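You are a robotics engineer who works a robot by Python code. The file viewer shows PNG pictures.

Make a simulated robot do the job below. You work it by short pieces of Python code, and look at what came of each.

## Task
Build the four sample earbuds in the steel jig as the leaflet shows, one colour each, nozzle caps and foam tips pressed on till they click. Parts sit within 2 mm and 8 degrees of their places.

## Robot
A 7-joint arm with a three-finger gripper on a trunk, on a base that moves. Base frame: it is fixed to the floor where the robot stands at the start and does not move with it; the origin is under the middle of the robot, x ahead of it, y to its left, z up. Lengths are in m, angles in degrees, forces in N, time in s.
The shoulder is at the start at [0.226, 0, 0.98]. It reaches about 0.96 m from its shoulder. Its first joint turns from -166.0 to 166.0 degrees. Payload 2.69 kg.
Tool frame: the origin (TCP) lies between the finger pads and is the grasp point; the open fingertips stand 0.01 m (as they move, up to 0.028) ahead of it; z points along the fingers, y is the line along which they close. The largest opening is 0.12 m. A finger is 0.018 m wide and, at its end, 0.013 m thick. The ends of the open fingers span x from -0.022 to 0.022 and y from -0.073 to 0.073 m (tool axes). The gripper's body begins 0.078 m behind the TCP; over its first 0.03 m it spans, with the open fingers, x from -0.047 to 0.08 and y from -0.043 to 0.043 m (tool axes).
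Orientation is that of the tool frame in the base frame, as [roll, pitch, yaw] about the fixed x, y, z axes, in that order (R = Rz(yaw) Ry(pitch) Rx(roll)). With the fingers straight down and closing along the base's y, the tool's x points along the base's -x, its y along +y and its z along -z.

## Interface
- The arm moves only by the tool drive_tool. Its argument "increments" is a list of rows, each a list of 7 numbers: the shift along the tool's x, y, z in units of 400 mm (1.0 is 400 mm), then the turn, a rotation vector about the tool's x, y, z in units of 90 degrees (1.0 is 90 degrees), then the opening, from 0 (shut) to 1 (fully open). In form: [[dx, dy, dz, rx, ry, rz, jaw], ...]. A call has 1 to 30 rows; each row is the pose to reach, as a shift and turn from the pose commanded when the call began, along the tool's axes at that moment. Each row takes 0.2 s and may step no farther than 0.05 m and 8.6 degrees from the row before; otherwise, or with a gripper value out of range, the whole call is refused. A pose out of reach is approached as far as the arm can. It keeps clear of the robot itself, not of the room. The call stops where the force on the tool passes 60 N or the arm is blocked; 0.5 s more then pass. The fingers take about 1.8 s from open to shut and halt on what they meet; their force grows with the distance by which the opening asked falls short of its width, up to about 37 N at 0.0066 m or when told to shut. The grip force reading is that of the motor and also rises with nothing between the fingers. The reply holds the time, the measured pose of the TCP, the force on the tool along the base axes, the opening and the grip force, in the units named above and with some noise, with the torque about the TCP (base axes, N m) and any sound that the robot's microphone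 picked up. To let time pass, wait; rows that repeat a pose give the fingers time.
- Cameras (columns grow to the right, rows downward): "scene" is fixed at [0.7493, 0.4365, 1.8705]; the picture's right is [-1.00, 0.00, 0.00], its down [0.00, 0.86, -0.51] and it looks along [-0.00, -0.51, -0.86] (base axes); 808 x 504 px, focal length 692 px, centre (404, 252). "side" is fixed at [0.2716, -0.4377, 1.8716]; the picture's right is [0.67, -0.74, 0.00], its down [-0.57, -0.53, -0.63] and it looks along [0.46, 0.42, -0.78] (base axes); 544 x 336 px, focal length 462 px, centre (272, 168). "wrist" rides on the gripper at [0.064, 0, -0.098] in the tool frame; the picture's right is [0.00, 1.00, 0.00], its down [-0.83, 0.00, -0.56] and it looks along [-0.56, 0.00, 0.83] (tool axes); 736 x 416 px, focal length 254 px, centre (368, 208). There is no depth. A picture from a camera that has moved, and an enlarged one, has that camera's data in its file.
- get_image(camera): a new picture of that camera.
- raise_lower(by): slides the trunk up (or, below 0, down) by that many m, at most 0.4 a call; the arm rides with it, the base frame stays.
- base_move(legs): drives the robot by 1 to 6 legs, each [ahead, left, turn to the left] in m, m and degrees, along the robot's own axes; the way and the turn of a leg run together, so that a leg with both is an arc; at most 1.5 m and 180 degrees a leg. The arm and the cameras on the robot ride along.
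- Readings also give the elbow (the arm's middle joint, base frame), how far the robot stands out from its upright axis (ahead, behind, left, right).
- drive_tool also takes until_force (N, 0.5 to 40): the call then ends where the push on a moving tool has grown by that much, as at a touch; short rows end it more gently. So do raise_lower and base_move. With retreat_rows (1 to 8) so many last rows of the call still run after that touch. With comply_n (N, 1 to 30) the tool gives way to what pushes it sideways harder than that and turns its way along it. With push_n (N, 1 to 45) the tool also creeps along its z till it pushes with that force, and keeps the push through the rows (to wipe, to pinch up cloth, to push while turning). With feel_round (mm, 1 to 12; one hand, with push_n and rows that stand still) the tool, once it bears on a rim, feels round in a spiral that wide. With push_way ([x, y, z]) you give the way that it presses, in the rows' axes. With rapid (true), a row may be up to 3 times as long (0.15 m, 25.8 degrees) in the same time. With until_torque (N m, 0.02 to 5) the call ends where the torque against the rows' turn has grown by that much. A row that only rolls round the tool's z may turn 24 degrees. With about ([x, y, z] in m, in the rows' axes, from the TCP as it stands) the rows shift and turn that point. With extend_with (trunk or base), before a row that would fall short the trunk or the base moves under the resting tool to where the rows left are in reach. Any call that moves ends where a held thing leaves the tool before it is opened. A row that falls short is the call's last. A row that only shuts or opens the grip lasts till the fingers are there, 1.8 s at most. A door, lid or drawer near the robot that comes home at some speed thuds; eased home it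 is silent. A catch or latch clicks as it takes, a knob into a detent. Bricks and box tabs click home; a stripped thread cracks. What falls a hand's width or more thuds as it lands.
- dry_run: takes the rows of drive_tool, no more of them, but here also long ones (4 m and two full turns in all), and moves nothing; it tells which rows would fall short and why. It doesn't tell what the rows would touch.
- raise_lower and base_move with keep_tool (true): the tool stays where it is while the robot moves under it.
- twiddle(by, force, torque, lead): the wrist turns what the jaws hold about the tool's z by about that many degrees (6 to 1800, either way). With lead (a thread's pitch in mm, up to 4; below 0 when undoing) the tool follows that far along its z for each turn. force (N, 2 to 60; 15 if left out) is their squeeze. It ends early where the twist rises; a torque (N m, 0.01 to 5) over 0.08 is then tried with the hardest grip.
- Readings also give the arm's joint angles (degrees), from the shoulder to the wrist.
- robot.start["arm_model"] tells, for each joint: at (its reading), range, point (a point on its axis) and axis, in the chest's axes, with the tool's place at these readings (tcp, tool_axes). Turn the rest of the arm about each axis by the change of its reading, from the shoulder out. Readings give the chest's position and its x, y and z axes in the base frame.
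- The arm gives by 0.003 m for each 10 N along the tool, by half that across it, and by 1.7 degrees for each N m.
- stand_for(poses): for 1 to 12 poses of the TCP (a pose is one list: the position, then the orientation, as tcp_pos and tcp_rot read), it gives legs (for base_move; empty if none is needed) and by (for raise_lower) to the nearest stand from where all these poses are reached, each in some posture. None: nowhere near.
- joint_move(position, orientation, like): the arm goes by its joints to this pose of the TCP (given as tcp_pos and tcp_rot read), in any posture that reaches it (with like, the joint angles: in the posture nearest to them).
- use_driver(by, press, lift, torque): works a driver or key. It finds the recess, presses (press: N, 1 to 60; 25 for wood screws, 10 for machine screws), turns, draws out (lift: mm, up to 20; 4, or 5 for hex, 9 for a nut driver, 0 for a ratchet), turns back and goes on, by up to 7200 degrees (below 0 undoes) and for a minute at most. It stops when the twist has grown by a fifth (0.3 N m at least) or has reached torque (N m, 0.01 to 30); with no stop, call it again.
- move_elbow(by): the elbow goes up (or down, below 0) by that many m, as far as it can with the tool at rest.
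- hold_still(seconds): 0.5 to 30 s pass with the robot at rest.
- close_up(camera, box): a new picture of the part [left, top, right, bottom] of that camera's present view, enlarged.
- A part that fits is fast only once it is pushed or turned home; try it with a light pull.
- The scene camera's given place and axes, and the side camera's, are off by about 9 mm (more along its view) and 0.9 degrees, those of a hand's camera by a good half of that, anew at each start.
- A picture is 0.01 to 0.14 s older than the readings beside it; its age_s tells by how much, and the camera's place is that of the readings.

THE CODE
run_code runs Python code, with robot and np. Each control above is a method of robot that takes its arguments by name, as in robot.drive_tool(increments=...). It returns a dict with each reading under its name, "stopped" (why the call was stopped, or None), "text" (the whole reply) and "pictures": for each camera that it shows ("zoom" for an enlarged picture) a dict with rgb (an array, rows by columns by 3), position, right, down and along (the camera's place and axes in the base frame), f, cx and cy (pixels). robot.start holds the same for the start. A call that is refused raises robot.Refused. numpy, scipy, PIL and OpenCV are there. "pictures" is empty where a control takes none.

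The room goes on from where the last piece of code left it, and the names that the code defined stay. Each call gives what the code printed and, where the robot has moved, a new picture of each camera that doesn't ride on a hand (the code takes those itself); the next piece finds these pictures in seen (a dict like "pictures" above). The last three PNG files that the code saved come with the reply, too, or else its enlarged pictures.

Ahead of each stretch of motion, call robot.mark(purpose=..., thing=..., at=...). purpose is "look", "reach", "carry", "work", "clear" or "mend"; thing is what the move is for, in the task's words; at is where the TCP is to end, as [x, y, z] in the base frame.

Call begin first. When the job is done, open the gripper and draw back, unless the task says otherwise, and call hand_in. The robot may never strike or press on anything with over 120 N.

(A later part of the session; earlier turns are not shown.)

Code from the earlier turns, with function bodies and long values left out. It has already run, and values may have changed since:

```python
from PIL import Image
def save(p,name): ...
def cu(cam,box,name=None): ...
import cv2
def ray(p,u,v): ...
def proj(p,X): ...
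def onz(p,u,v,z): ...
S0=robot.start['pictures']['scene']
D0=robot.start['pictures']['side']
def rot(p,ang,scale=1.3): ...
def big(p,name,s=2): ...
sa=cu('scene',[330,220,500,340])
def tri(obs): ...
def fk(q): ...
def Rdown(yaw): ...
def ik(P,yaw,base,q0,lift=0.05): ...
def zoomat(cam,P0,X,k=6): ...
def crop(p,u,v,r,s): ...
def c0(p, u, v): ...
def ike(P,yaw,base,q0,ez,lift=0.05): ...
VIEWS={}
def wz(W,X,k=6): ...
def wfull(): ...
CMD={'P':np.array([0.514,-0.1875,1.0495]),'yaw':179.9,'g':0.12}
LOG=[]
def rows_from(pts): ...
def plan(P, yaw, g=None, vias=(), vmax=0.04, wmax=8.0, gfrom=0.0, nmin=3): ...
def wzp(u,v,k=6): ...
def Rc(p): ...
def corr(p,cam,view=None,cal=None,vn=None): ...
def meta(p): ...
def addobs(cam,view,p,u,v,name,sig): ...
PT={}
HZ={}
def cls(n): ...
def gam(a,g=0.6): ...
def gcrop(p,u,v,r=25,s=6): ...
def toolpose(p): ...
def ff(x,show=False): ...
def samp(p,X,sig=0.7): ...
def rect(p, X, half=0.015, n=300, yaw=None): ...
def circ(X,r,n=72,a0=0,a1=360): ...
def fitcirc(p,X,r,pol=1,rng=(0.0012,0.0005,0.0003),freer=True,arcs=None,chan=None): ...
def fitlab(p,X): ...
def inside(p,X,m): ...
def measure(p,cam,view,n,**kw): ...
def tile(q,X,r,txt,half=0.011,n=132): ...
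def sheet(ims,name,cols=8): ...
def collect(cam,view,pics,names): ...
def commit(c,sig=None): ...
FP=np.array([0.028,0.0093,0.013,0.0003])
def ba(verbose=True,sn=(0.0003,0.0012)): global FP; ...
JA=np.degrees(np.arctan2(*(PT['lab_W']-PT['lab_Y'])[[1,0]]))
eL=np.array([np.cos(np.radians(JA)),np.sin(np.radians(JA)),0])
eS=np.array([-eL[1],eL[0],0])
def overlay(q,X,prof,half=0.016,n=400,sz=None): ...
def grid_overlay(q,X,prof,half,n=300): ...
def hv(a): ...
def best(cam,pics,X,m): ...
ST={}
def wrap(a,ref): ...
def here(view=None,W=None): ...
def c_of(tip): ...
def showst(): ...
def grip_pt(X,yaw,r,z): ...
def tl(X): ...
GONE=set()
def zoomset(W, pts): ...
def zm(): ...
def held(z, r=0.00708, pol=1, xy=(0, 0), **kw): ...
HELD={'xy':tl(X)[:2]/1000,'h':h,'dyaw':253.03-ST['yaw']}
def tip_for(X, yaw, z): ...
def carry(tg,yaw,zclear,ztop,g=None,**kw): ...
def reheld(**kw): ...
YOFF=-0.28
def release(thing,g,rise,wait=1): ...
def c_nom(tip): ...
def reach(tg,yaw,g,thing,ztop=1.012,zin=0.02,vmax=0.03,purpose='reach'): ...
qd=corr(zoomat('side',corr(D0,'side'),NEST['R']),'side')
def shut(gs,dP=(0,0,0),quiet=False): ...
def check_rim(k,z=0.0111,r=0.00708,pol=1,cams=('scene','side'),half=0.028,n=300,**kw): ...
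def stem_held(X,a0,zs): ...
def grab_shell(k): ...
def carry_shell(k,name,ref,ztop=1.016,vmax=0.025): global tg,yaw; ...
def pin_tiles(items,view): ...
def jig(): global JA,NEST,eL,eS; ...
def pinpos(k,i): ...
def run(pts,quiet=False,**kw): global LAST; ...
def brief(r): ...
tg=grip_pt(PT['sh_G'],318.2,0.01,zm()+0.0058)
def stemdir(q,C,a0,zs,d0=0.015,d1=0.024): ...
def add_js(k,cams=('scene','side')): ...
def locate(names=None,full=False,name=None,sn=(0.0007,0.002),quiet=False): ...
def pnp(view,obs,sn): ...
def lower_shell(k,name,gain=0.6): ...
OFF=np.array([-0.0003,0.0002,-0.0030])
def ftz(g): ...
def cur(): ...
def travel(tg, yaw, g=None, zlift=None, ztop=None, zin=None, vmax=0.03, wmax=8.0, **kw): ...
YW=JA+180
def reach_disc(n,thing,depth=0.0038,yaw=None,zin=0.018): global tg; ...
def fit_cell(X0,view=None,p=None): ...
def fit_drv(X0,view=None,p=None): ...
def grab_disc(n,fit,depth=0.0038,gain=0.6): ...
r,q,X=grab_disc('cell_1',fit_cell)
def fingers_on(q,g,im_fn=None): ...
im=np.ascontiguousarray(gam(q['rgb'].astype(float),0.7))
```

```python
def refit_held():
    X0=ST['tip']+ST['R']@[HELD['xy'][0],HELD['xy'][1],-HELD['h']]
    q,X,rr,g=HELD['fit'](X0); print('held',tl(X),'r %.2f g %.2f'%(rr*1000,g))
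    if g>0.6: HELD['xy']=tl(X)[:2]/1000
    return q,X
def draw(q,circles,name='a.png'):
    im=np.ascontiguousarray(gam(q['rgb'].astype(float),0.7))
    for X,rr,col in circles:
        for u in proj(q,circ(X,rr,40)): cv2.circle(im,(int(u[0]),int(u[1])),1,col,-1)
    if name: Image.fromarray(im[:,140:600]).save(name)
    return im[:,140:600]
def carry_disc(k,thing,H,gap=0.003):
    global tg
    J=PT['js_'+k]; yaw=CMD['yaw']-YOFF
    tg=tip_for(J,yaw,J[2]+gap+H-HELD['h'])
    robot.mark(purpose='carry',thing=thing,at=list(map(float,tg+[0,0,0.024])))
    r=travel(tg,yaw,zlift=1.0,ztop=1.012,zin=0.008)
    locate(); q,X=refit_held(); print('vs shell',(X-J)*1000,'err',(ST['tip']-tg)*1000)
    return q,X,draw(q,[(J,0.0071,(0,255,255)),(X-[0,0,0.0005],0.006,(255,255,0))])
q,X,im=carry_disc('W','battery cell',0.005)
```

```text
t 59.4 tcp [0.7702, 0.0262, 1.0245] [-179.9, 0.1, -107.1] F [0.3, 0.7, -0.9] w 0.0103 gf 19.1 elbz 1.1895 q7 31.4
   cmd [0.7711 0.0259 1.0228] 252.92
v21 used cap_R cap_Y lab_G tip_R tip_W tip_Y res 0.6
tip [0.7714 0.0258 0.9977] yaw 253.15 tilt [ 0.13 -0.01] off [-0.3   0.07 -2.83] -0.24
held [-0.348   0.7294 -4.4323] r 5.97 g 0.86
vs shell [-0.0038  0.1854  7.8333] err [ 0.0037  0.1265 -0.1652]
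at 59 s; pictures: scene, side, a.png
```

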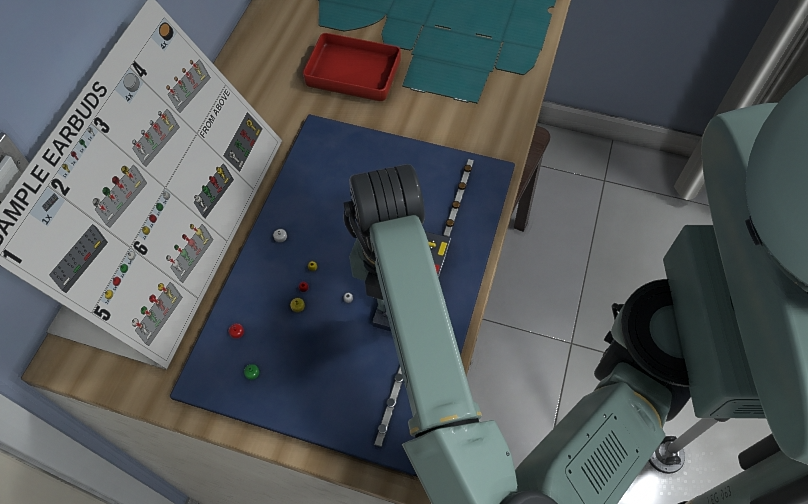

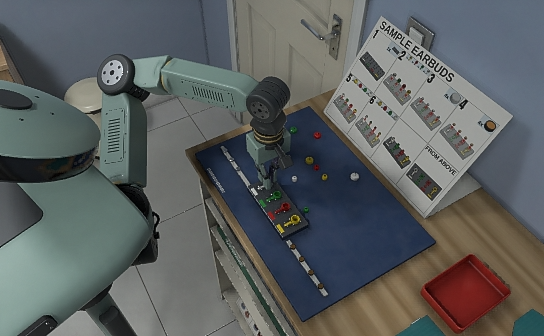

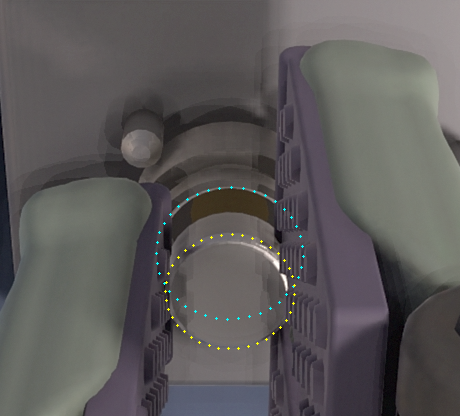

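```python
def lower_disc(k,thing,gain=0.7,zrel=-0.0005):
    J=PT['js_'+k]; t=tip_for(J,ST['yaw'],J[2]+zrel); d=t-ST['tip']; d[:2]*=gain; P=CMD['P'].copy()
    robot.mark(purpose='carry',thing=thing,at=list(map(float,t+[0,0,0.028])))
    r=run([(P+[d[0],d[1],d[2]*f],CMD['yaw'],CMD['g']) for f in (0.25,0.65,0.92,1.0)],until_force=2.5,quiet=True)
    locate(quiet=True); q,X=refit_held(); print('vs shell',(X-J)*1000,'err',(ST['tip']-t)*1000,'F',r['ft_force'])
    return r,X-J
r,d=lower_disc('W','battery cell')
assert np.linalg.norm(d[:2])<0.0009 and d[2]<0.0048
r=release('battery cell',0.017,0.012)
locate(quiet=True); q=corr(wzp(368,165),'wrist',ST['view'])
draw(q,[(PT['js_W'],0.0071,(0,255,255))],'a.png')
qd=corr(zoomat('side',corr(D0,'side'),NEST['W']),'side'); Image.fromarray(overlay(qd,PT['js_W'],[],0.02,400)).save('b.png')
```

```text
t 60.7 tcp [0.7726, 0.0271, 1.0213] [-179.9, 0.0, -107.1] F [0.1, 0.6, 0.5] w 0.0103 gf 18.6 elbz 1.1895 q7 31.3
   | stopped in row 4: the force on the tool changed by as much as was asked; the commanded pose now lies on the row's line, as far along as the tool got
   cmd [0.7711 0.0257 1.0201] 252.92
held [-0.3193  0.7013 -4.4323] r 5.97 g 0.82
vs shell [-0.0635  0.3766  4.9592] err [-0.0712  0.4093  1.0287] F [0.1, 0.6, 0.5]
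Traceback (most recent call last):
  File "code47", line 9, in <module>
    assert np.linalg.norm(d[:2])<0.0009 and d[2]<0.0048
           ^^^^^^^^^^^^^^^^^^^^^^^^^^^^^^^^^^^^^^^^^^^^
AssertionError
at 61 s; pictures: scene, side, 409_zoom.png, 410_zoom.png, 411_zoom.png
```

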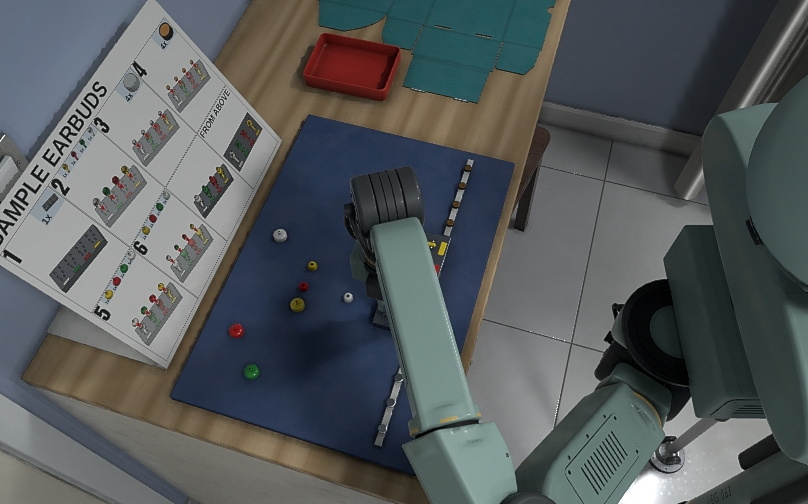

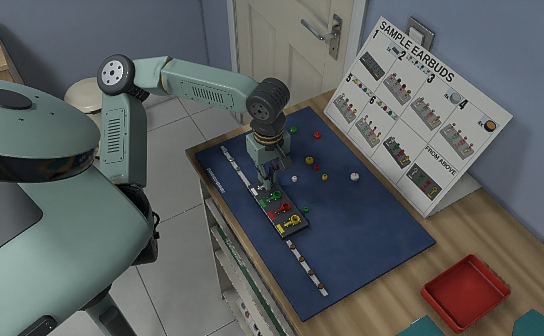

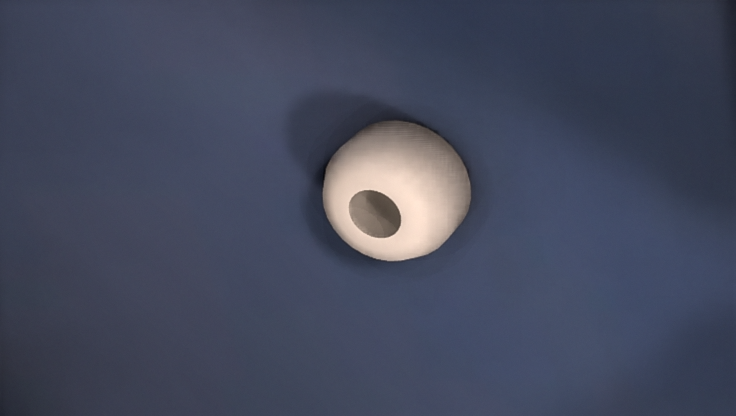

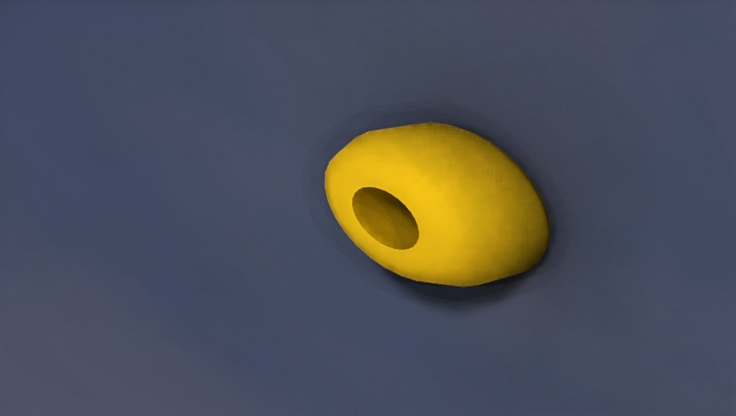

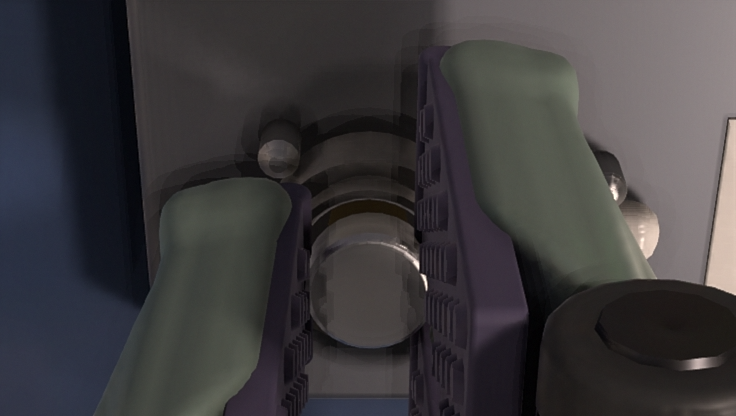

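```python
Image.new('RGB',(8,8)).save('a.png')
P=CMD['P'].copy(); d=np.array([0.00005,-0.0003,-0.0011])
r=run([(P+d,CMD['yaw'],CMD['g'])]*3)
locate(); q,X=refit_held(); print('vs shell',(X-PT['js_W'])*1000)
draw(q,[(PT['js_W'],0.0071,(0,255,255))],'a.png')
```

```text
t 61.4 tcp [0.7726, 0.0271, 1.0213] [-179.9, 0.0, -107.1] F [0.0, -0.4, 0.7] w 0.0103 gf 18.6 elbz 1.1895 q7 31.3
   | mean force: [-0.02, 0.24, 0.41]
   cmd [0.7712 0.0254 1.019 ] 252.92
v23 used cap_R cap_Y lab_G tip_R tip_W tip_Y res 0.6
tip [0.7714 0.026  0.9948] yaw 253.16 tilt [ 0.14 -0.04] off [-0.19 -0.58 -3.76] -0.24
held [-0.3182  0.7014 -4.4323] r 5.97 g 0.79
vs shell [-0.0533  0.3763  4.9407]
at 61 s; pictures: scene, side, a.png
```

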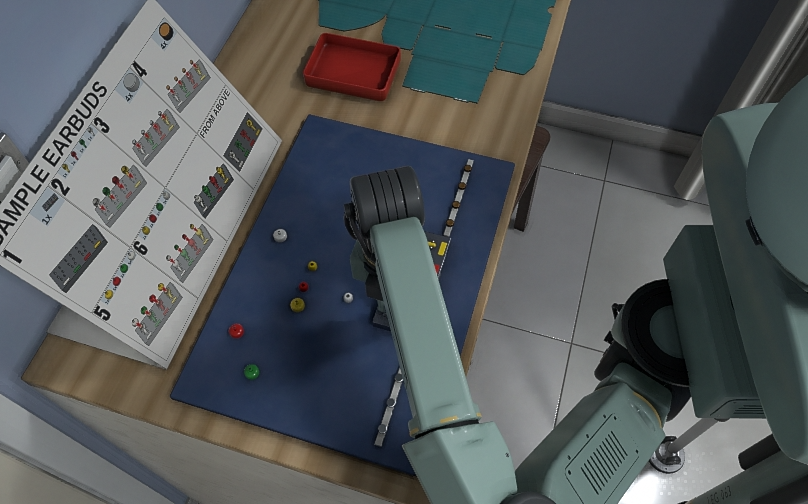

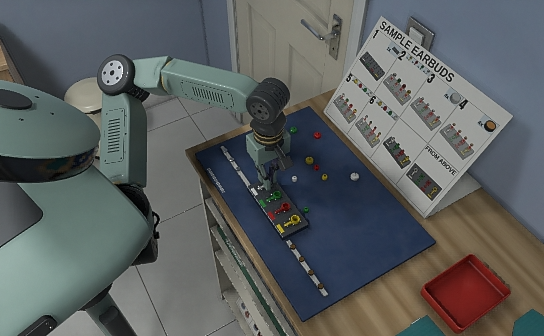

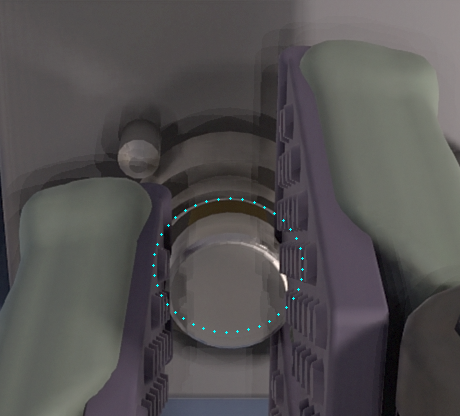

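```python
P=CMD['P'].copy(); d=np.array([0.0,-0.0002,-0.0009])
r=run([(P+d,CMD['yaw'],CMD['g'])]*3)
locate(); q,X=refit_held(); print('vs shell',(X-PT['js_W'])*1000)
draw(q,[(PT['js_W'],0.0071,(0,255,255))],'a.png')
```

```text
t 62.1 tcp [0.7725, 0.0271, 1.0212] [-179.8, 0.0, -107.1] F [-1.1, -0.2, 5.2] w 0.0103 gf 18.4 elbz 1.1895 q7 31.3
   | mean force: [0.35, 0.01, 4.26]
   cmd [0.7712 0.0252 1.0181] 252.92
v24 used cap_G cap_R cap_Y lab_G tip_R tip_W tip_Y res 0.6
tip [0.7714 0.0259 0.9947] yaw 253.18 tilt [ 0.18 -0.01] off [-0.18 -0.71 -4.65] -0.26
held [-0.3283  0.7096 -4.4323] r 5.97 g 0.82
vs shell [-0.0735  0.3156  4.9294]
at 62 s; pictures: scene, side, a.png
```

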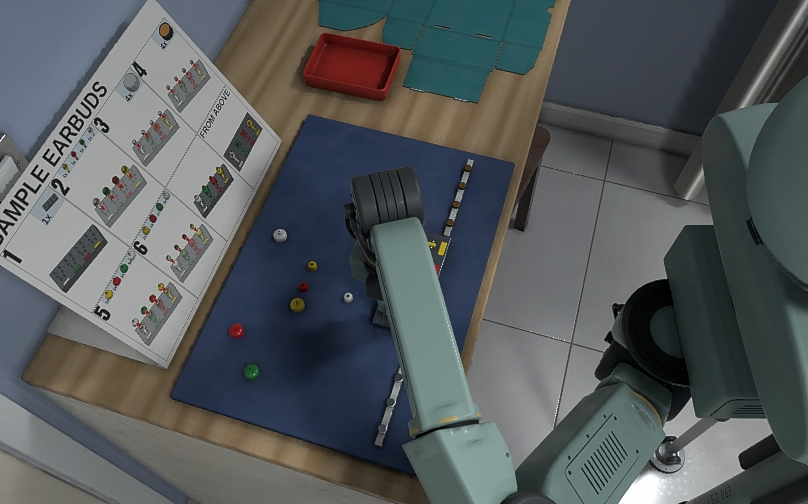

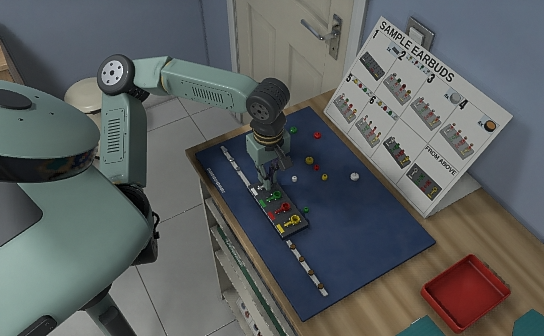

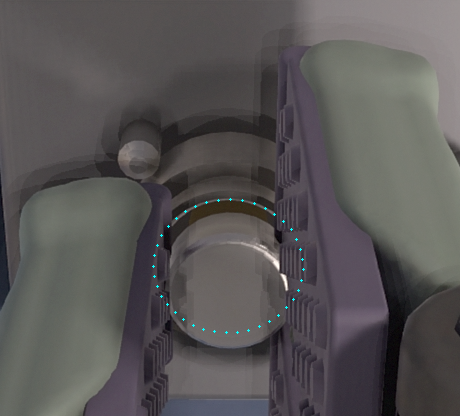

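```python
keep=dict(ST)
def fing_pts(g):
    L=[]
    for k,sy in [(0,-1),(1,1),(-1,1)]:
        for s in (1,-1):
            for t in (0,0.013): L.append(ST['tip']+ST['R']@[k*FP[2]+s*FP[1],sy*((g+FP[3])/2+t),ftz(g)-0.028])
    return np.array(L)
def show_f(q,g,r=75,s=4,extra=[]):
    u,v=proj(q,ST['tip']); im=np.ascontiguousarray(gam(crop(q,u-.5,v-.5,r,s),0.7))
    for w in (proj(q,fing_pts(g))-[u,v]+r)*s: cv2.circle(im,(int(w[0]),int(w[1])),2,(0,255,255),-1)
    for X in extra:
        for w in (proj(q,X)-[u,v]+r)*s: cv2.circle(im,(int(w[0]),int(w[1])),1,(255,0,0),-1)
    return im
qd=corr(zoomat('side',corr(D0,'side'),NEST['W']),'side')
b=show_f(qd,0.0103,extra=[circ(PT['js_W'],0.0081,40)])
here('v1',VIEWS['v1']['W']); a=show_f(corr(VIEWS['v1']['D'],'side'),0.0315)
ST.update(keep)
sheet([a,b],'a.png',2)
```

```text
at 62 s; pictures: a.png
```

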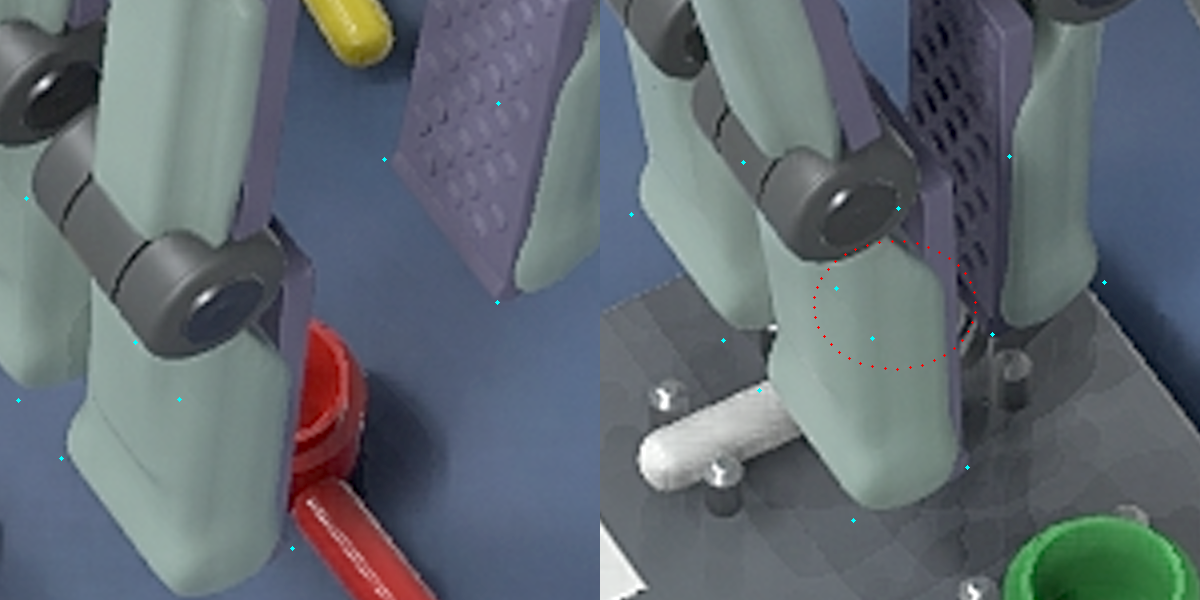

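```python
P=CMD['P']+[0,0,0.0012]
robot.mark(purpose='carry',thing='battery cell',at=list(map(float,ST['tip']+[0,0,0.028])))
r=run([(P,CMD['yaw'],0.0075),(P,CMD['yaw'],0.0112),(P,CMD['yaw'],0.0112)])
locate(); q=corr(wzp(368,170),'wrist',ST['view'])
draw(q,[(PT['js_W'],0.0071,(0,255,255))],'a.png')
```

```text
t 63.3 tcp [0.7724, 0.0271, 1.0213] [-179.8, 0.1, -107.1] F [0.3, 0.3, 2.6] w 0.0103 gf 0.2 elbz 1.1895 q7 31.3
   | mean force: [0.16, -0.05, 2.02]
   cmd [0.7712 0.0252 1.0193] 252.92
v25 used cap_G cap_R cap_Y lab_G tip_R tip_W tip_Y res 0.7
tip [0.7712 0.026  0.9949] yaw 253.17 tilt [ 0.19 -0.01] off [-0.   -0.72 -3.56] -0.25
at 63 s; pictures: scene, side, a.png
```

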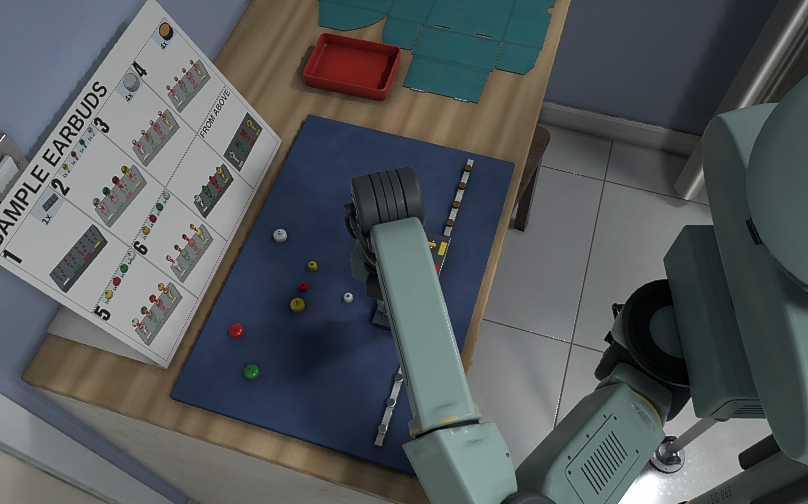

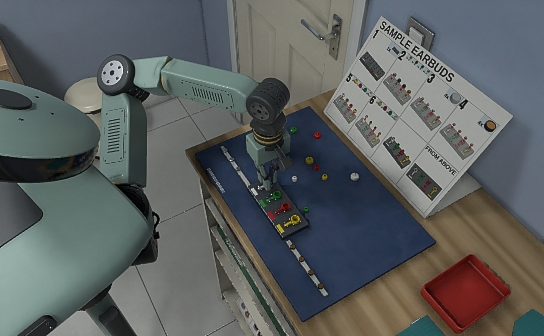

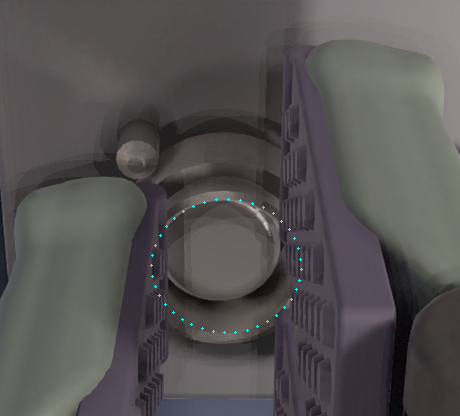

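```python
def clear_up(thing,g,rise=0.012):
    P=CMD['P'].copy(); y=CMD['yaw']; g0=CMD['g']
    robot.mark(purpose='clear',thing=thing,at=list(map(float,P+[0,0,rise]-OFF)))
    return run([(P+[0,0,rise*f],y,gg) for f,gg in ((0.25,g0),(0.65,g0),(1.0,g))],quiet=True)
def cell_in(k,zc=-0.0045):
    # far edge of the cell's top inside the shell, and the shell's rim, from the hand camera
    locate(quiet=True); J=PT['js_'+k]; q=corr(wzp(*proj(corr(ST['W'],'wrist',ST['view']),J)),'wrist',ST['view'])
    X,rr,g=fitcirc(q,J+[0,0,zc],0.0055,0,rng=(0.0015,0.0006,0.0003),freer=True,arcs=[(ST['yaw']+90,ST['yaw']+270)])
    print('inside',k,((X-J)*1000).round(2),'r %.2f g %.2f'%(rr*1000,g))
    return overlay(q,J,[],0.013,330)
r=clear_up('battery cell',0.016)
a=cell_in('W')
OFF=np.array([-0.0002,0.0,-0.0028])
reach_disc('cell_2','battery cell',depth=0.003)
qd=corr(zoomat('side',corr(D0,'side'),NEST['W']),'side')
q,X,rr,g=fit_cell(PT['cell_2']); print(tl(X),g)
sheet([a,overlay(qd,PT['js_W'],[],0.013,330),overlay(q,X,[(6,-0.5),(6,-5)],0.013,330)],'a.png',3)
```

```text
inside W [ 0.7  -0.29 -4.5 ] r 6.02 g 0.93
t 66.4 tcp [0.761, 0.1206, 1.0024] [179.9, 0.1, -107.0] F [0.7, 0.1, 0.9] w 0.0209 gf 0.0 elbz 1.1403 q7 40.5
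   cmd [0.7615 0.12   0.9998] 252.92
v27 used  res None
tip [0.7621 0.1194 0.9756] yaw 253.11 tilt [-0.13  0.19] off [-0.65  0.68 -3.73] -0.19
err [ 0.454  -0.6822  0.9324] part in tool [-0.5251  1.3175 -2.0621]
[-0.3779  0.5645 -2.0649] 0.9649122807017544
at 66 s; pictures: scene, side, a.png
```

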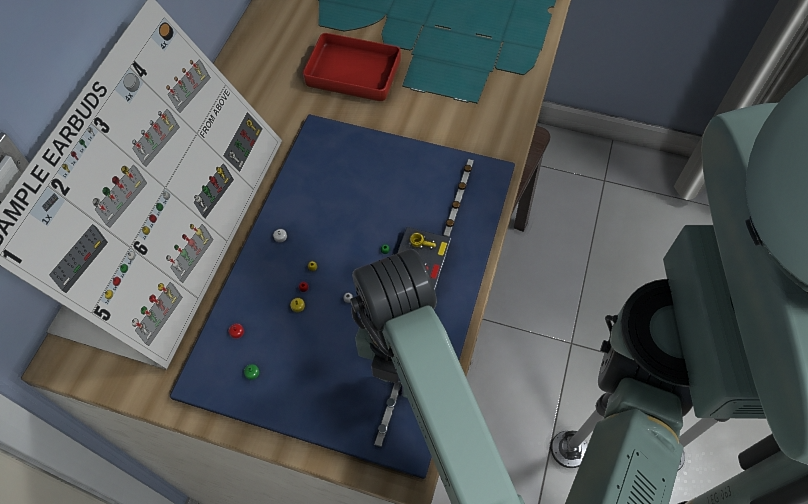

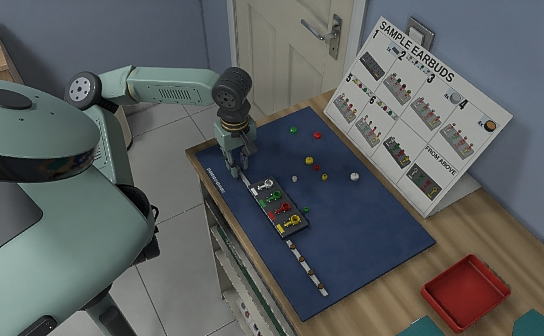

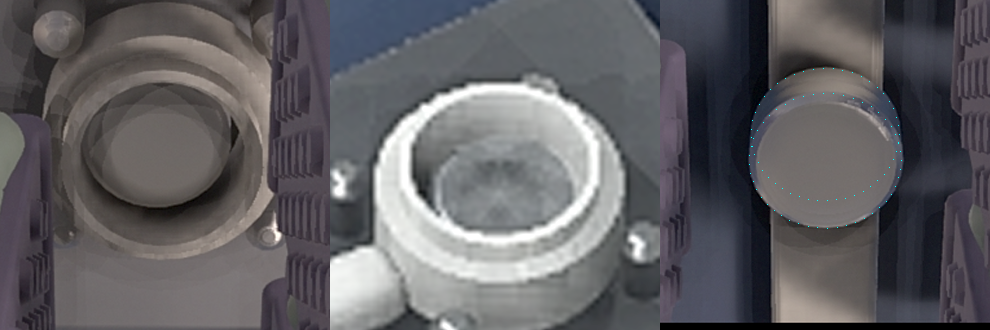

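```python
r,q,X=grab_disc('cell_2',fit_cell,depth=0.003)
assert 0.0095<r['grip_width']<0.0112
q,X,im=carry_disc('G','battery cell',0.005)
```

```text
seen [-0.3771  0.5692 -2.0649] g 0.9649122807017544
t 68.0 tcp [0.7609, 0.1202, 1.0004] [179.9, 0.1, -107.0] F [0.0, 0.6, 0.5] w 0.0102 gf 18.5 elbz 1.1418 q7 40.5
   | mean force: [-0.01, -0.12, -0.26]
   cmd [0.7616 0.1202 0.9992] 252.92
v28 used cap_G res 0.0
tip [0.7627 0.1209 0.9737] yaw 253.18 tilt [-0.23  0.21] off [-1.11 -0.63 -2.53] -0.27
held [-0.0312  0.7657 -3.9216] r 5.97 g 0.77 moved [0.3055 1.2256 0.    ]
t 70.5 tcp [0.7615, -0.0125, 1.0252] [179.9, 0.1, -107.0] F [0.0, -0.3, 1.1] w 0.0102 gf 18.4 elbz 1.188 q7 24.8
   cmd [ 0.7601 -0.0125  1.0236] 252.92
v29 used cap_R cap_Y js_W lab_R tip_G tip_R tip_W tip_Y res 2.5
tip [ 0.7603 -0.0123  0.9994] yaw 253.23 tilt [-0.16  0.12] off [-0.22 -0.2  -3.79] -0.31
held [ 0.1829  1.0039 -3.9248] r 5.97 g 0.72
vs shell [-0.2551  0.05    8.9895] err [0.0242 0.1951 0.987 ]
at 71 s; pictures: scene, side, a.png
```

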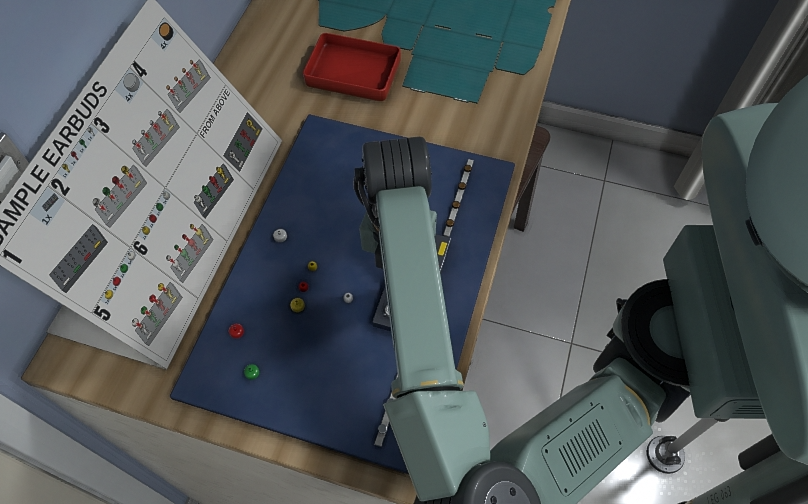

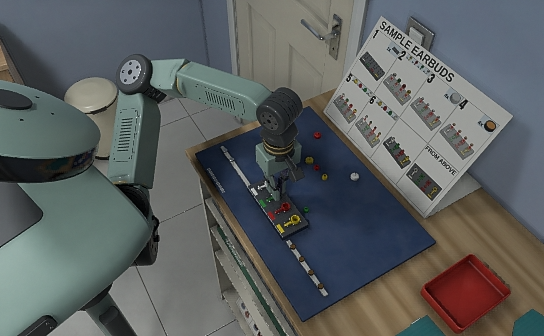

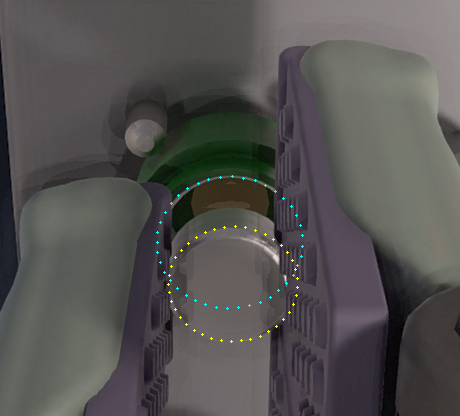

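```python
Image.new('RGB',(8,8)).save('a.png')
def lower_disc(k,thing,gain=0.7,zrel=0.0007):
    J=PT['js_'+k]; t=tip_for(J,ST['yaw'],J[2]+zrel); d=t-ST['tip']; d[:2]*=gain; P=CMD['P'].copy()
    robot.mark(purpose='carry',thing=thing,at=list(map(float,t+[0,0,0.028])))
    r=run([(P+[d[0],d[1],d[2]*f],CMD['yaw'],CMD['g']) for f in (0.3,0.7,0.93,1.0)],until_force=4,quiet=True)
    locate(quiet=True); X=ST['tip']+ST['R']@[HELD['xy'][0],HELD['xy'][1],-HELD['h']]
    print('vs shell',(X-J)*1000,'tip over rim %.2f'%((ST['tip'][2]-J[2])*1000),'F',r['ft_force'])
    return r,X-J,ST['tip'][2]-J[2]
def let_slide(thing,w,g2=0.016,rise=0.012):
    P=CMD['P'].copy(); y=CMD['yaw']; g=max(w+0.0009,CMD['g']+0.0032)
    robot.mark(purpose='clear',thing=thing,at=list(map(float,P+[0,0,rise]-OFF)))
    return run([(P,y,g),(P,y,g),(P+[0,0,rise*0.25],y,g),(P+[0,0,rise*0.65],y,g),(P+[0,0,rise],y,g2)],quiet=True)
HELD['xy']=np.array([0.0,0.00076])
r,d,zr=lower_disc('G','battery cell')
assert np.linalg.norm(d[:2])<0.0008 and zr<0.002
r=let_slide('battery cell',0.0103)
a=cell_in('G')
reach_disc('cell_3','battery cell',depth=0.003)
qd=corr(zoomat('side',corr(D0,'side'),NEST['G']),'side')
q,X,rr,g=fit_cell(PT['cell_3']); print(tl(X),g)
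sheet([a,overlay(qd,PT['js_G'],[],0.013,330),overlay(q,X,[(6,-0.5),(6,-5)],0.013,330)],'a.png',3)
```

```text
vs shell [-0.3301  0.3125  4.4872] tip over rim 0.56 F [0.0, -0.5, 0.7]
inside G [-0.31  0.09 -4.5 ] r 5.49 g 1.00
t 76.0 tcp [0.7701, 0.154, 1.0021] [179.9, 0.0, -107.0] F [-0.4, 0.5, 0.7] w 0.0204 gf 0.0 elbz 1.1491 q7 48.0
   cmd [0.7719 0.1545 0.9998] 252.92
v32 used  res None
tip [0.7722 0.1521 0.9747] yaw 253.15 tilt [-0.21  0.18] off [-0.32  2.39 -2.89] -0.23
err [ 0.1228 -2.3905  0.0932] part in tool [-2.2575  1.5013 -2.8958]
[-2.1613  0.9651 -2.8984] 0.3508771929824561
at 76 s; pictures: scene, side, a.png
```

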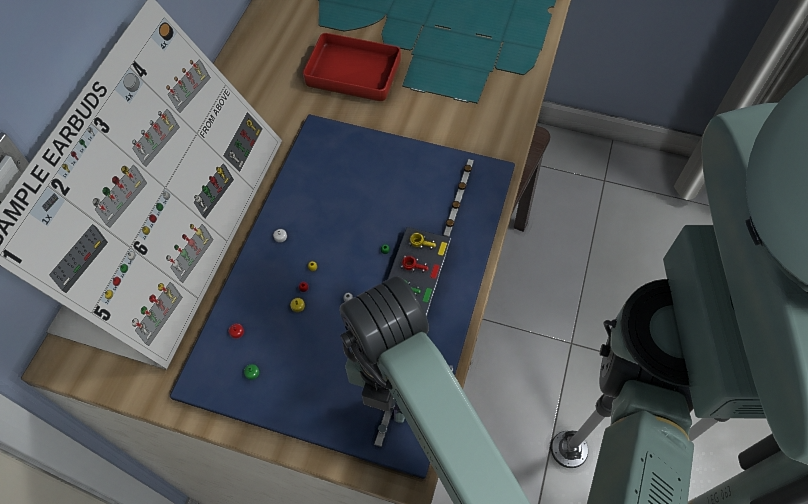

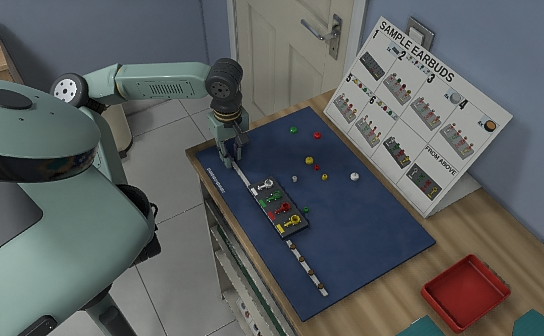

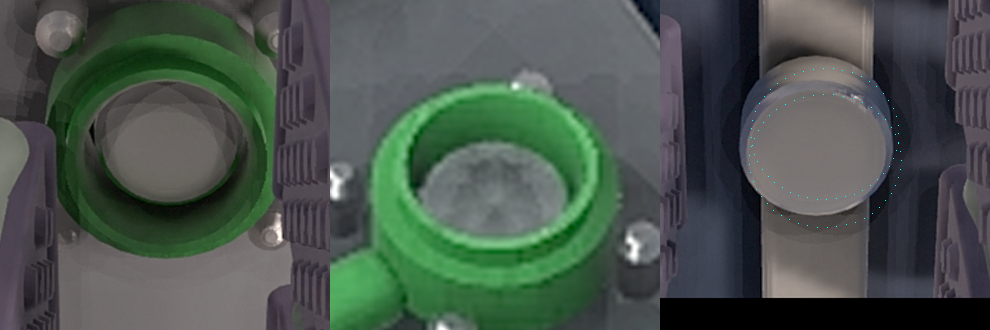

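```python
def fit_cell(X0,view=None,p=None):
    q=corr(p or wzp(368,170),'wrist',view or ST['view']); y=ST['yaw']; X0=np.asarray(X0,float)
    # coarse search: far outline of the top plus near outline of the foot
    im=cv2.GaussianBlur(q['rgb'].astype(np.float32),(0,0),1.0); gx=cv2.Sobel(im,cv2.CV_32F,1,0); gy=cv2.Sobel(im,cv2.CV_32F,0,1)
    C=np.r_[circ([0,0,-0.0005],0.006,40,y+100,y+260),circ([0,0,-0.005],0.006,20,y-55,y+55)]
    Cn=np.r_[circ([0,0,-0.0005],0.0061,40,y+100,y+260),circ([0,0,-0.005],0.0061,20,y-55,y+55)]
    nrm=proj(q,X0+Cn)-proj(q,X0+C); nrm/=np.linalg.norm(nrm,axis=1)[:,None]
    t=np.arange(-0.0025,0.00251,0.0001); D=np.array([[a,b,0] for a in t for b in t])
    uv=(proj(q,X0+D[:,None]+C[None])-.5).astype(np.float32)
    G=cv2.remap(gx,uv[...,0],uv[...,1],1)*nrm[None,:,0,None]+cv2.remap(gy,uv[...,0],uv[...,1],1)*nrm[None,:,1,None]
    sc=np.sqrt(np.linalg.norm(G,axis=2)).mean(1); Xc=X0+D[sc.argmax()]
    X,rr,g=fitcirc(q,Xc-[0,0,0.0005],0.00597,0,rng=(0.0003,0.0002),freer=False,arcs=[(y+95,y+265)])
    return q,X+[0,0,0.0005],rr,g
q,X,rr,g=fit_cell(PT['cell_3']); print(tl(X),g); a=overlay(q,X,[(6,-0.5),(6,-5)],0.013,416)
Image.fromarray(a).save('b.png')
assert abs(tl(X)[0]+1.05)<0.4 and abs(tl(X)[1]-0.25)<0.4
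PT['cell_3'][:2]=X[:2]
r,q,X=grab_disc('cell_3',fit_cell,depth=0.003)
assert 0.0095<r['grip_width']<0.0112
q,X,im=carry_disc('R','battery cell',0.005)
```

```text
[-1.0661  0.2112 -2.9038] 1.0
seen [-1.0649  0.2069 -2.9038] g 0.9824561403508771
t 77.4 tcp [0.7717, 0.1561, 1.0017] [179.9, 0.0, -107.0] F [0.1, 0.2, 0.0] w 0.0104 gf 20.5 elbz 1.1457 q7 48.2
   | mean force: [-0.26, 0.04, -0.07]
   cmd [0.7723 0.1551 0.9998] 252.92
v33 used cap_G res 0.1
tip [0.7722 0.1549 0.9751] yaw 253.24 tilt [-0.16  0.17] off [ 0.17  0.18 -3.37] -0.32
held [-0.3309  0.7079 -2.4952] r 5.97 g 0.84 moved [-0.7263  2.1779  0.    ]
t 80.1 tcp [0.7483, -0.0487, 1.0285] [179.9, 0.1, -107.0] F [0.1, -0.2, 0.3] w 0.0104 gf 19.2 elbz 1.1863 q7 18.6
   cmd [ 0.7485 -0.05    1.025 ] 252.92
v34 used cap_W cap_Y js_W lab_Y tip_G tip_R tip_W tip_Y res 2.4
tip [ 0.7492 -0.0506  1.0008] yaw 253.23 tilt [-0.18  0.17] off [-0.69  0.53 -3.86] -0.31
held [-0.373   0.9309 -2.4974] r 5.97 g 0.82
vs shell [ 0.2919 -0.4341  9.0645] err [ 0.4857 -0.531   1.0612]
at 80 s; pictures: scene, side, b.png, a.png
```

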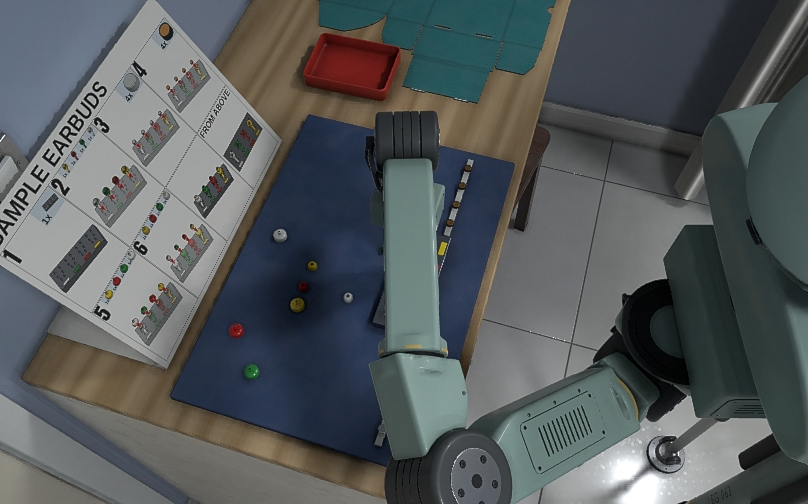

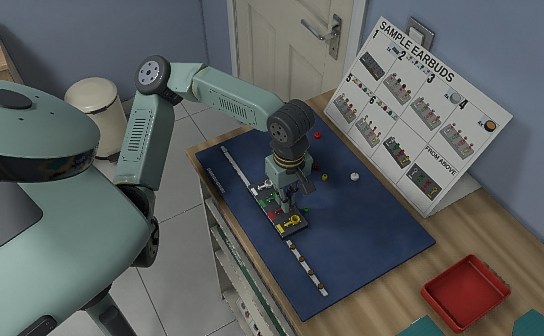

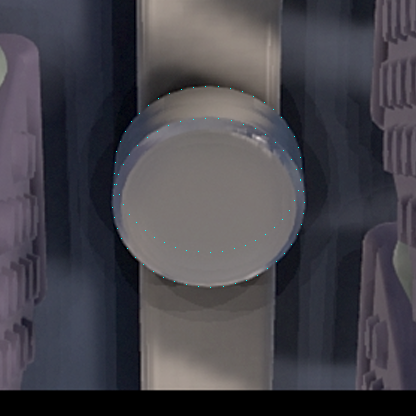

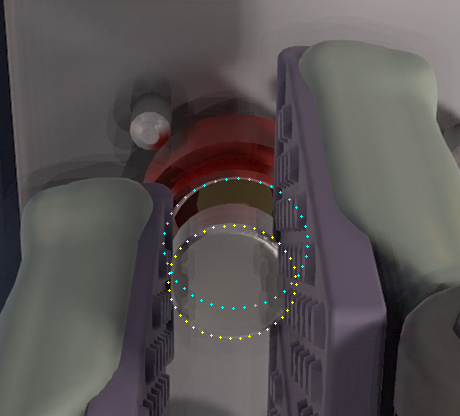

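```python
HELD['xy'][1]=0.00074
r,d,zr=lower_disc('R','battery cell')
assert np.linalg.norm(d[:2])<0.0008 and zr<0.002
r=let_slide('battery cell',0.0103)
a=cell_in('R')
OFF=np.array([-0.0003,0.0001,-0.0031])
reach_disc('cell_4','battery cell',depth=0.003)
qd=corr(zoomat('side',corr(D0,'side'),NEST['R']),'side')
q,X,rr,g=fit_cell(PT['cell_4']); print(tl(X),g)
sheet([a,overlay(qd,PT['js_R'],[],0.013,330),overlay(q,X,[(6,-0.5),(6,-5)],0.013,330)],'a.png',3)
```

```text
vs shell [-0.6145  0.2713  3.1295] tip over rim 0.63 F [0.0, -0.2, 0.1]
inside R [-0.83  0.08 -4.5 ] r 5.49 g 1.00
t 86.0 tcp [0.7819, 0.1889, 1.0012] [180.0, 0.0, -107.0] F [0.3, 0.5, 0.2] w 0.0205 gf 0.1 elbz 1.1446 q7 54.6
   cmd [0.7821 0.1891 0.9995] 252.92
v37 used  res None
tip [0.7827 0.1873 0.9744] yaw 253.20 tilt [-0.04  0.08] off [-0.58  1.84 -2.84] -0.28
err [ 0.278  -1.7352 -0.2566] part in tool [-1.5849  1.4495 -3.2531]
[-0.9113  0.71   -3.2547] 1.0
at 86 s; pictures: scene, side, a.png
```

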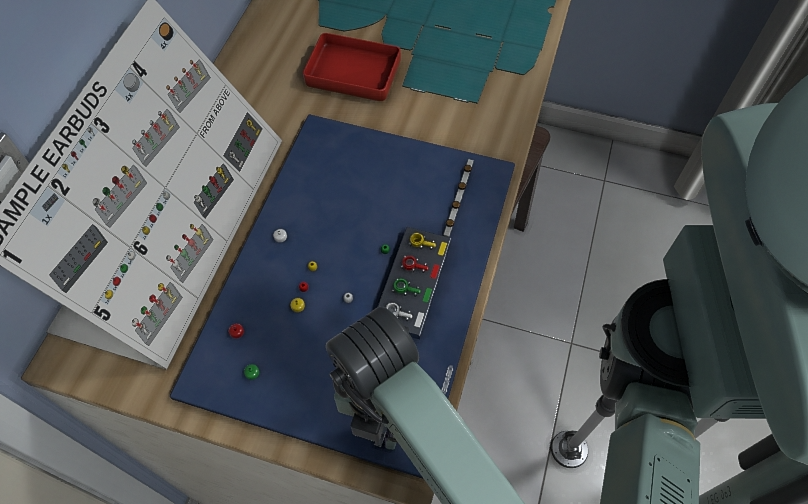

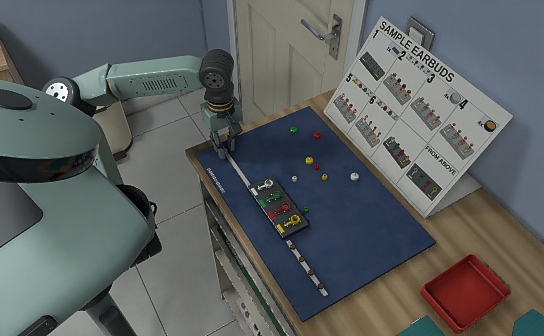

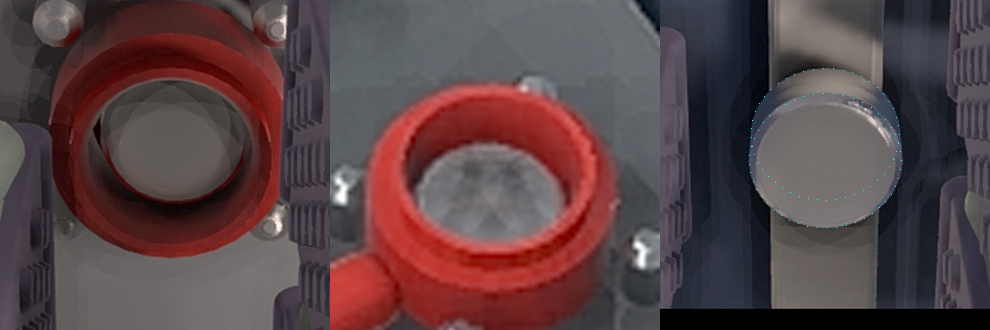

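```python
def refresh_js(ks='YRGW'):
    for k in ks:
        n='js_'+k; Xs=[]
        for cam,P0 in (('scene',S0),('side',D0)):
            p=zoomat(cam,corr(P0,cam),NEST[k]); q,X,rr,g=measure(p,cam,None,n)
            if g>0.72 and abs(rr-0.00709)<0.00012: Xs.append(X)
        if Xs:
            X=np.mean(Xs,0); print(n,len(Xs),'moved',((X-PT[n])*1000).round(2)[:2],'vs nest',((X-NEST[k])*1000).round(2)[:2],end=' | '); PT[n]=X
    print()
refresh_js()
OFF=np.array([-0.0001,0.0,-0.0031])
def lower_disc(k,thing,mix=0.4,zrel=0.0008):
    J=PT['js_'+k]; t=tip_for(J,ST['yaw'],J[2]+zrel); P=CMD['P'].copy()
    d=t-ST['tip']; d[:2]+=(1-mix)*(OFF-ST['off'])[:2]
    robot.mark(purpose='carry',thing=thing,at=list(map(float,t+[0,0,0.028])))
    r=run([(P+[d[0],d[1],d[2]*f],CMD['yaw'],CMD['g']) for f in (0.3,0.7,0.93,1.0)],until_force=4,quiet=True)
    locate(quiet=True); X=ST['tip']+ST['R']@[HELD['xy'][0],HELD['xy'][1],-HELD['h']]
    print('vs shell',(X-J)*1000,'tip over rim %.2f'%((ST['tip'][2]-J[2])*1000),'F',r['ft_force'],'off',(ST['off']*1000).round(2))
    return r,X-J,ST['tip'][2]-J[2]
r,q,X=grab_disc('cell_4',fit_cell,depth=0.003)
assert 0.0095<r['grip_width']<0.0112
q,X,im=carry_disc('Y','battery cell',0.005)
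```

```text
js_Y 2 moved [-0.02  0.02] vs nest [ 0.57 -0.21] | js_R 1 moved [-0.47 -0.13] vs nest [-0.    0.41] | js_G 2 moved [-0.02 -0.04] vs nest [ 0.3  -0.49] | js_W 1 moved [ 0.36 -0.07] vs nest [ 0.38 -0.45] | 
seen [-0.9118  0.7104 -3.2547] g 1.0
t 87.2 tcp [0.782, 0.1895, 1.0014] [-180.0, 0.0, -107.0] F [-0.3, 0.0, -0.2] w 0.0103 gf 11.2 elbz 1.1456 q7 54.8
   | mean force: [0.26, 0.07, 0.32]
   cmd [0.7823 0.1896 0.9997] 252.92
v38 used  res None
tip [0.7829 0.1904 0.9743] yaw 253.27 tilt [-0.14  0.09] off [-0.65 -0.78 -2.54] -0.35
held [-0.1448  0.8581 -3.3758] r 5.97 g 0.95 moved [-0.1491  2.4488  0.    ]
t 90.7 tcp [0.7375, -0.0896, 1.0259] [179.9, 0.1, -107.0] F [0.4, 0.1, -0.8] w 0.0103 gf 11.6 elbz 1.1918 q7 13.8
   cmd [ 0.7374 -0.0889  1.0238] 252.92
v39 used cap_Y drv_1 js_G js_R js_W tip_G tip_R tip_Y res 1.2
tip [ 0.7377 -0.089   0.9996] yaw 253.25 tilt [-0.09  0.11] off [-0.35  0.09 -3.84] -0.34
held [-0.1551  0.832  -3.3784] r 5.97 g 0.93
vs shell [ 0.2782 -0.0904  8.7379] err [ 0.245  -0.0854  0.7359]
at 91 s; pictures: scene, side, a.png
```

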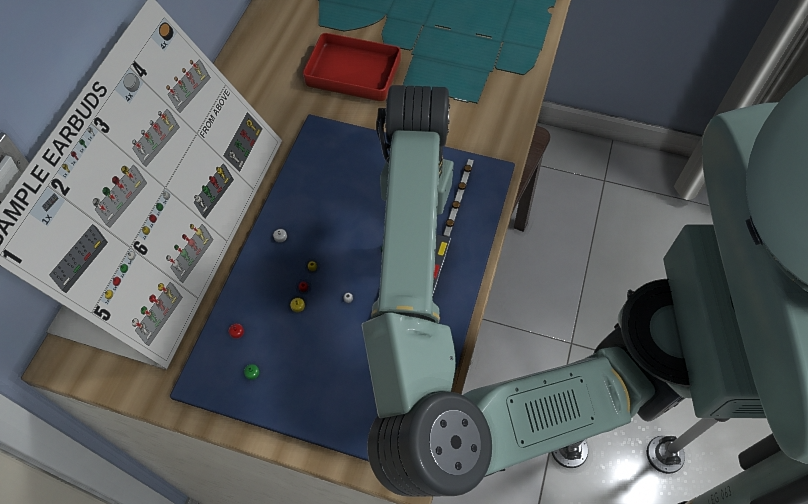

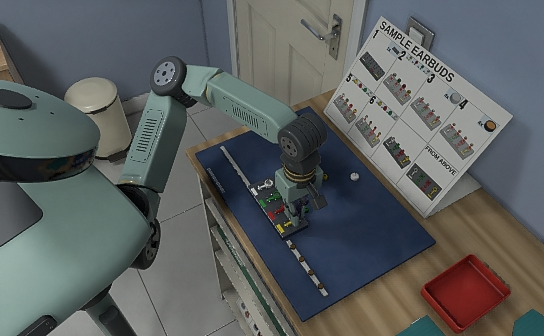

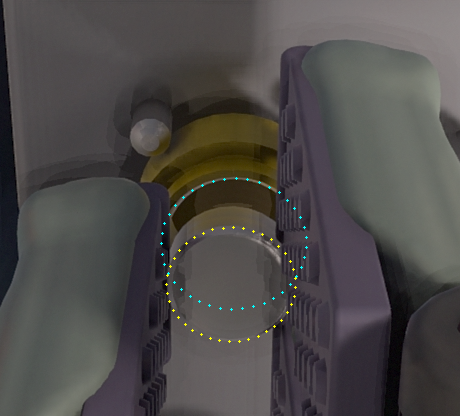

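```python
r,d,zr=lower_disc('Y','battery cell')
assert np.linalg.norm(d[:2])<0.0008 and zr<0.002
r=let_slide('battery cell',0.0103)
a=cell_in('Y')
reach_disc('drv_1','speaker driver',depth=0.0028)
qd=corr(zoomat('side',corr(D0,'side'),NEST['Y']),'side')
q,X,rr,g=fit_drv(PT['drv_1']); print(tl(X),rr,g)
sheet([a,overlay(qd,PT['js_Y'],[],0.013,330),overlay(q,X,[(5.3,0),(6,0),(6,-4.5)],0.013,330)],'a.png',3)
refresh_js()
```

```text
vs shell [0.2433 0.179  4.0573] tip over rim 0.68 F [0.6, 0.2, 0.4] off [-0.44 -0.15 -3.71]
inside Y [ 0.5  0.2 -4.5] r 6.00 g 0.88
t 95.7 tcp [0.687, -0.1262, 1.0016] [179.9, 0.0, -107.0] F [1.1, -0.2, -0.2] w 0.0196 gf 0.0 elbz 1.1758 q7 1.5
   cmd [ 0.6867 -0.1267  0.9995] 252.92
v42 used drv_1 drv_2 drv_3 js_G js_R lab_G lab_R lab_Y tip_G tip_R tip_Y res 1.1
tip [ 0.6876 -0.1269  0.9752] yaw 253.26 tilt [-0.09  0.06] off [-0.89  0.15 -3.66] -0.34
err [ 0.7939 -0.148   0.559 ] part in tool [ 0.085   1.4851 -2.2385]
[ 0.0657  1.4655 -2.2385] 0.005316406886481373 1.0
js_W 1 moved [-0.02 -0.01] vs nest [ 0.36 -0.46] |
at 96 s; pictures: scene, side, a.png
```

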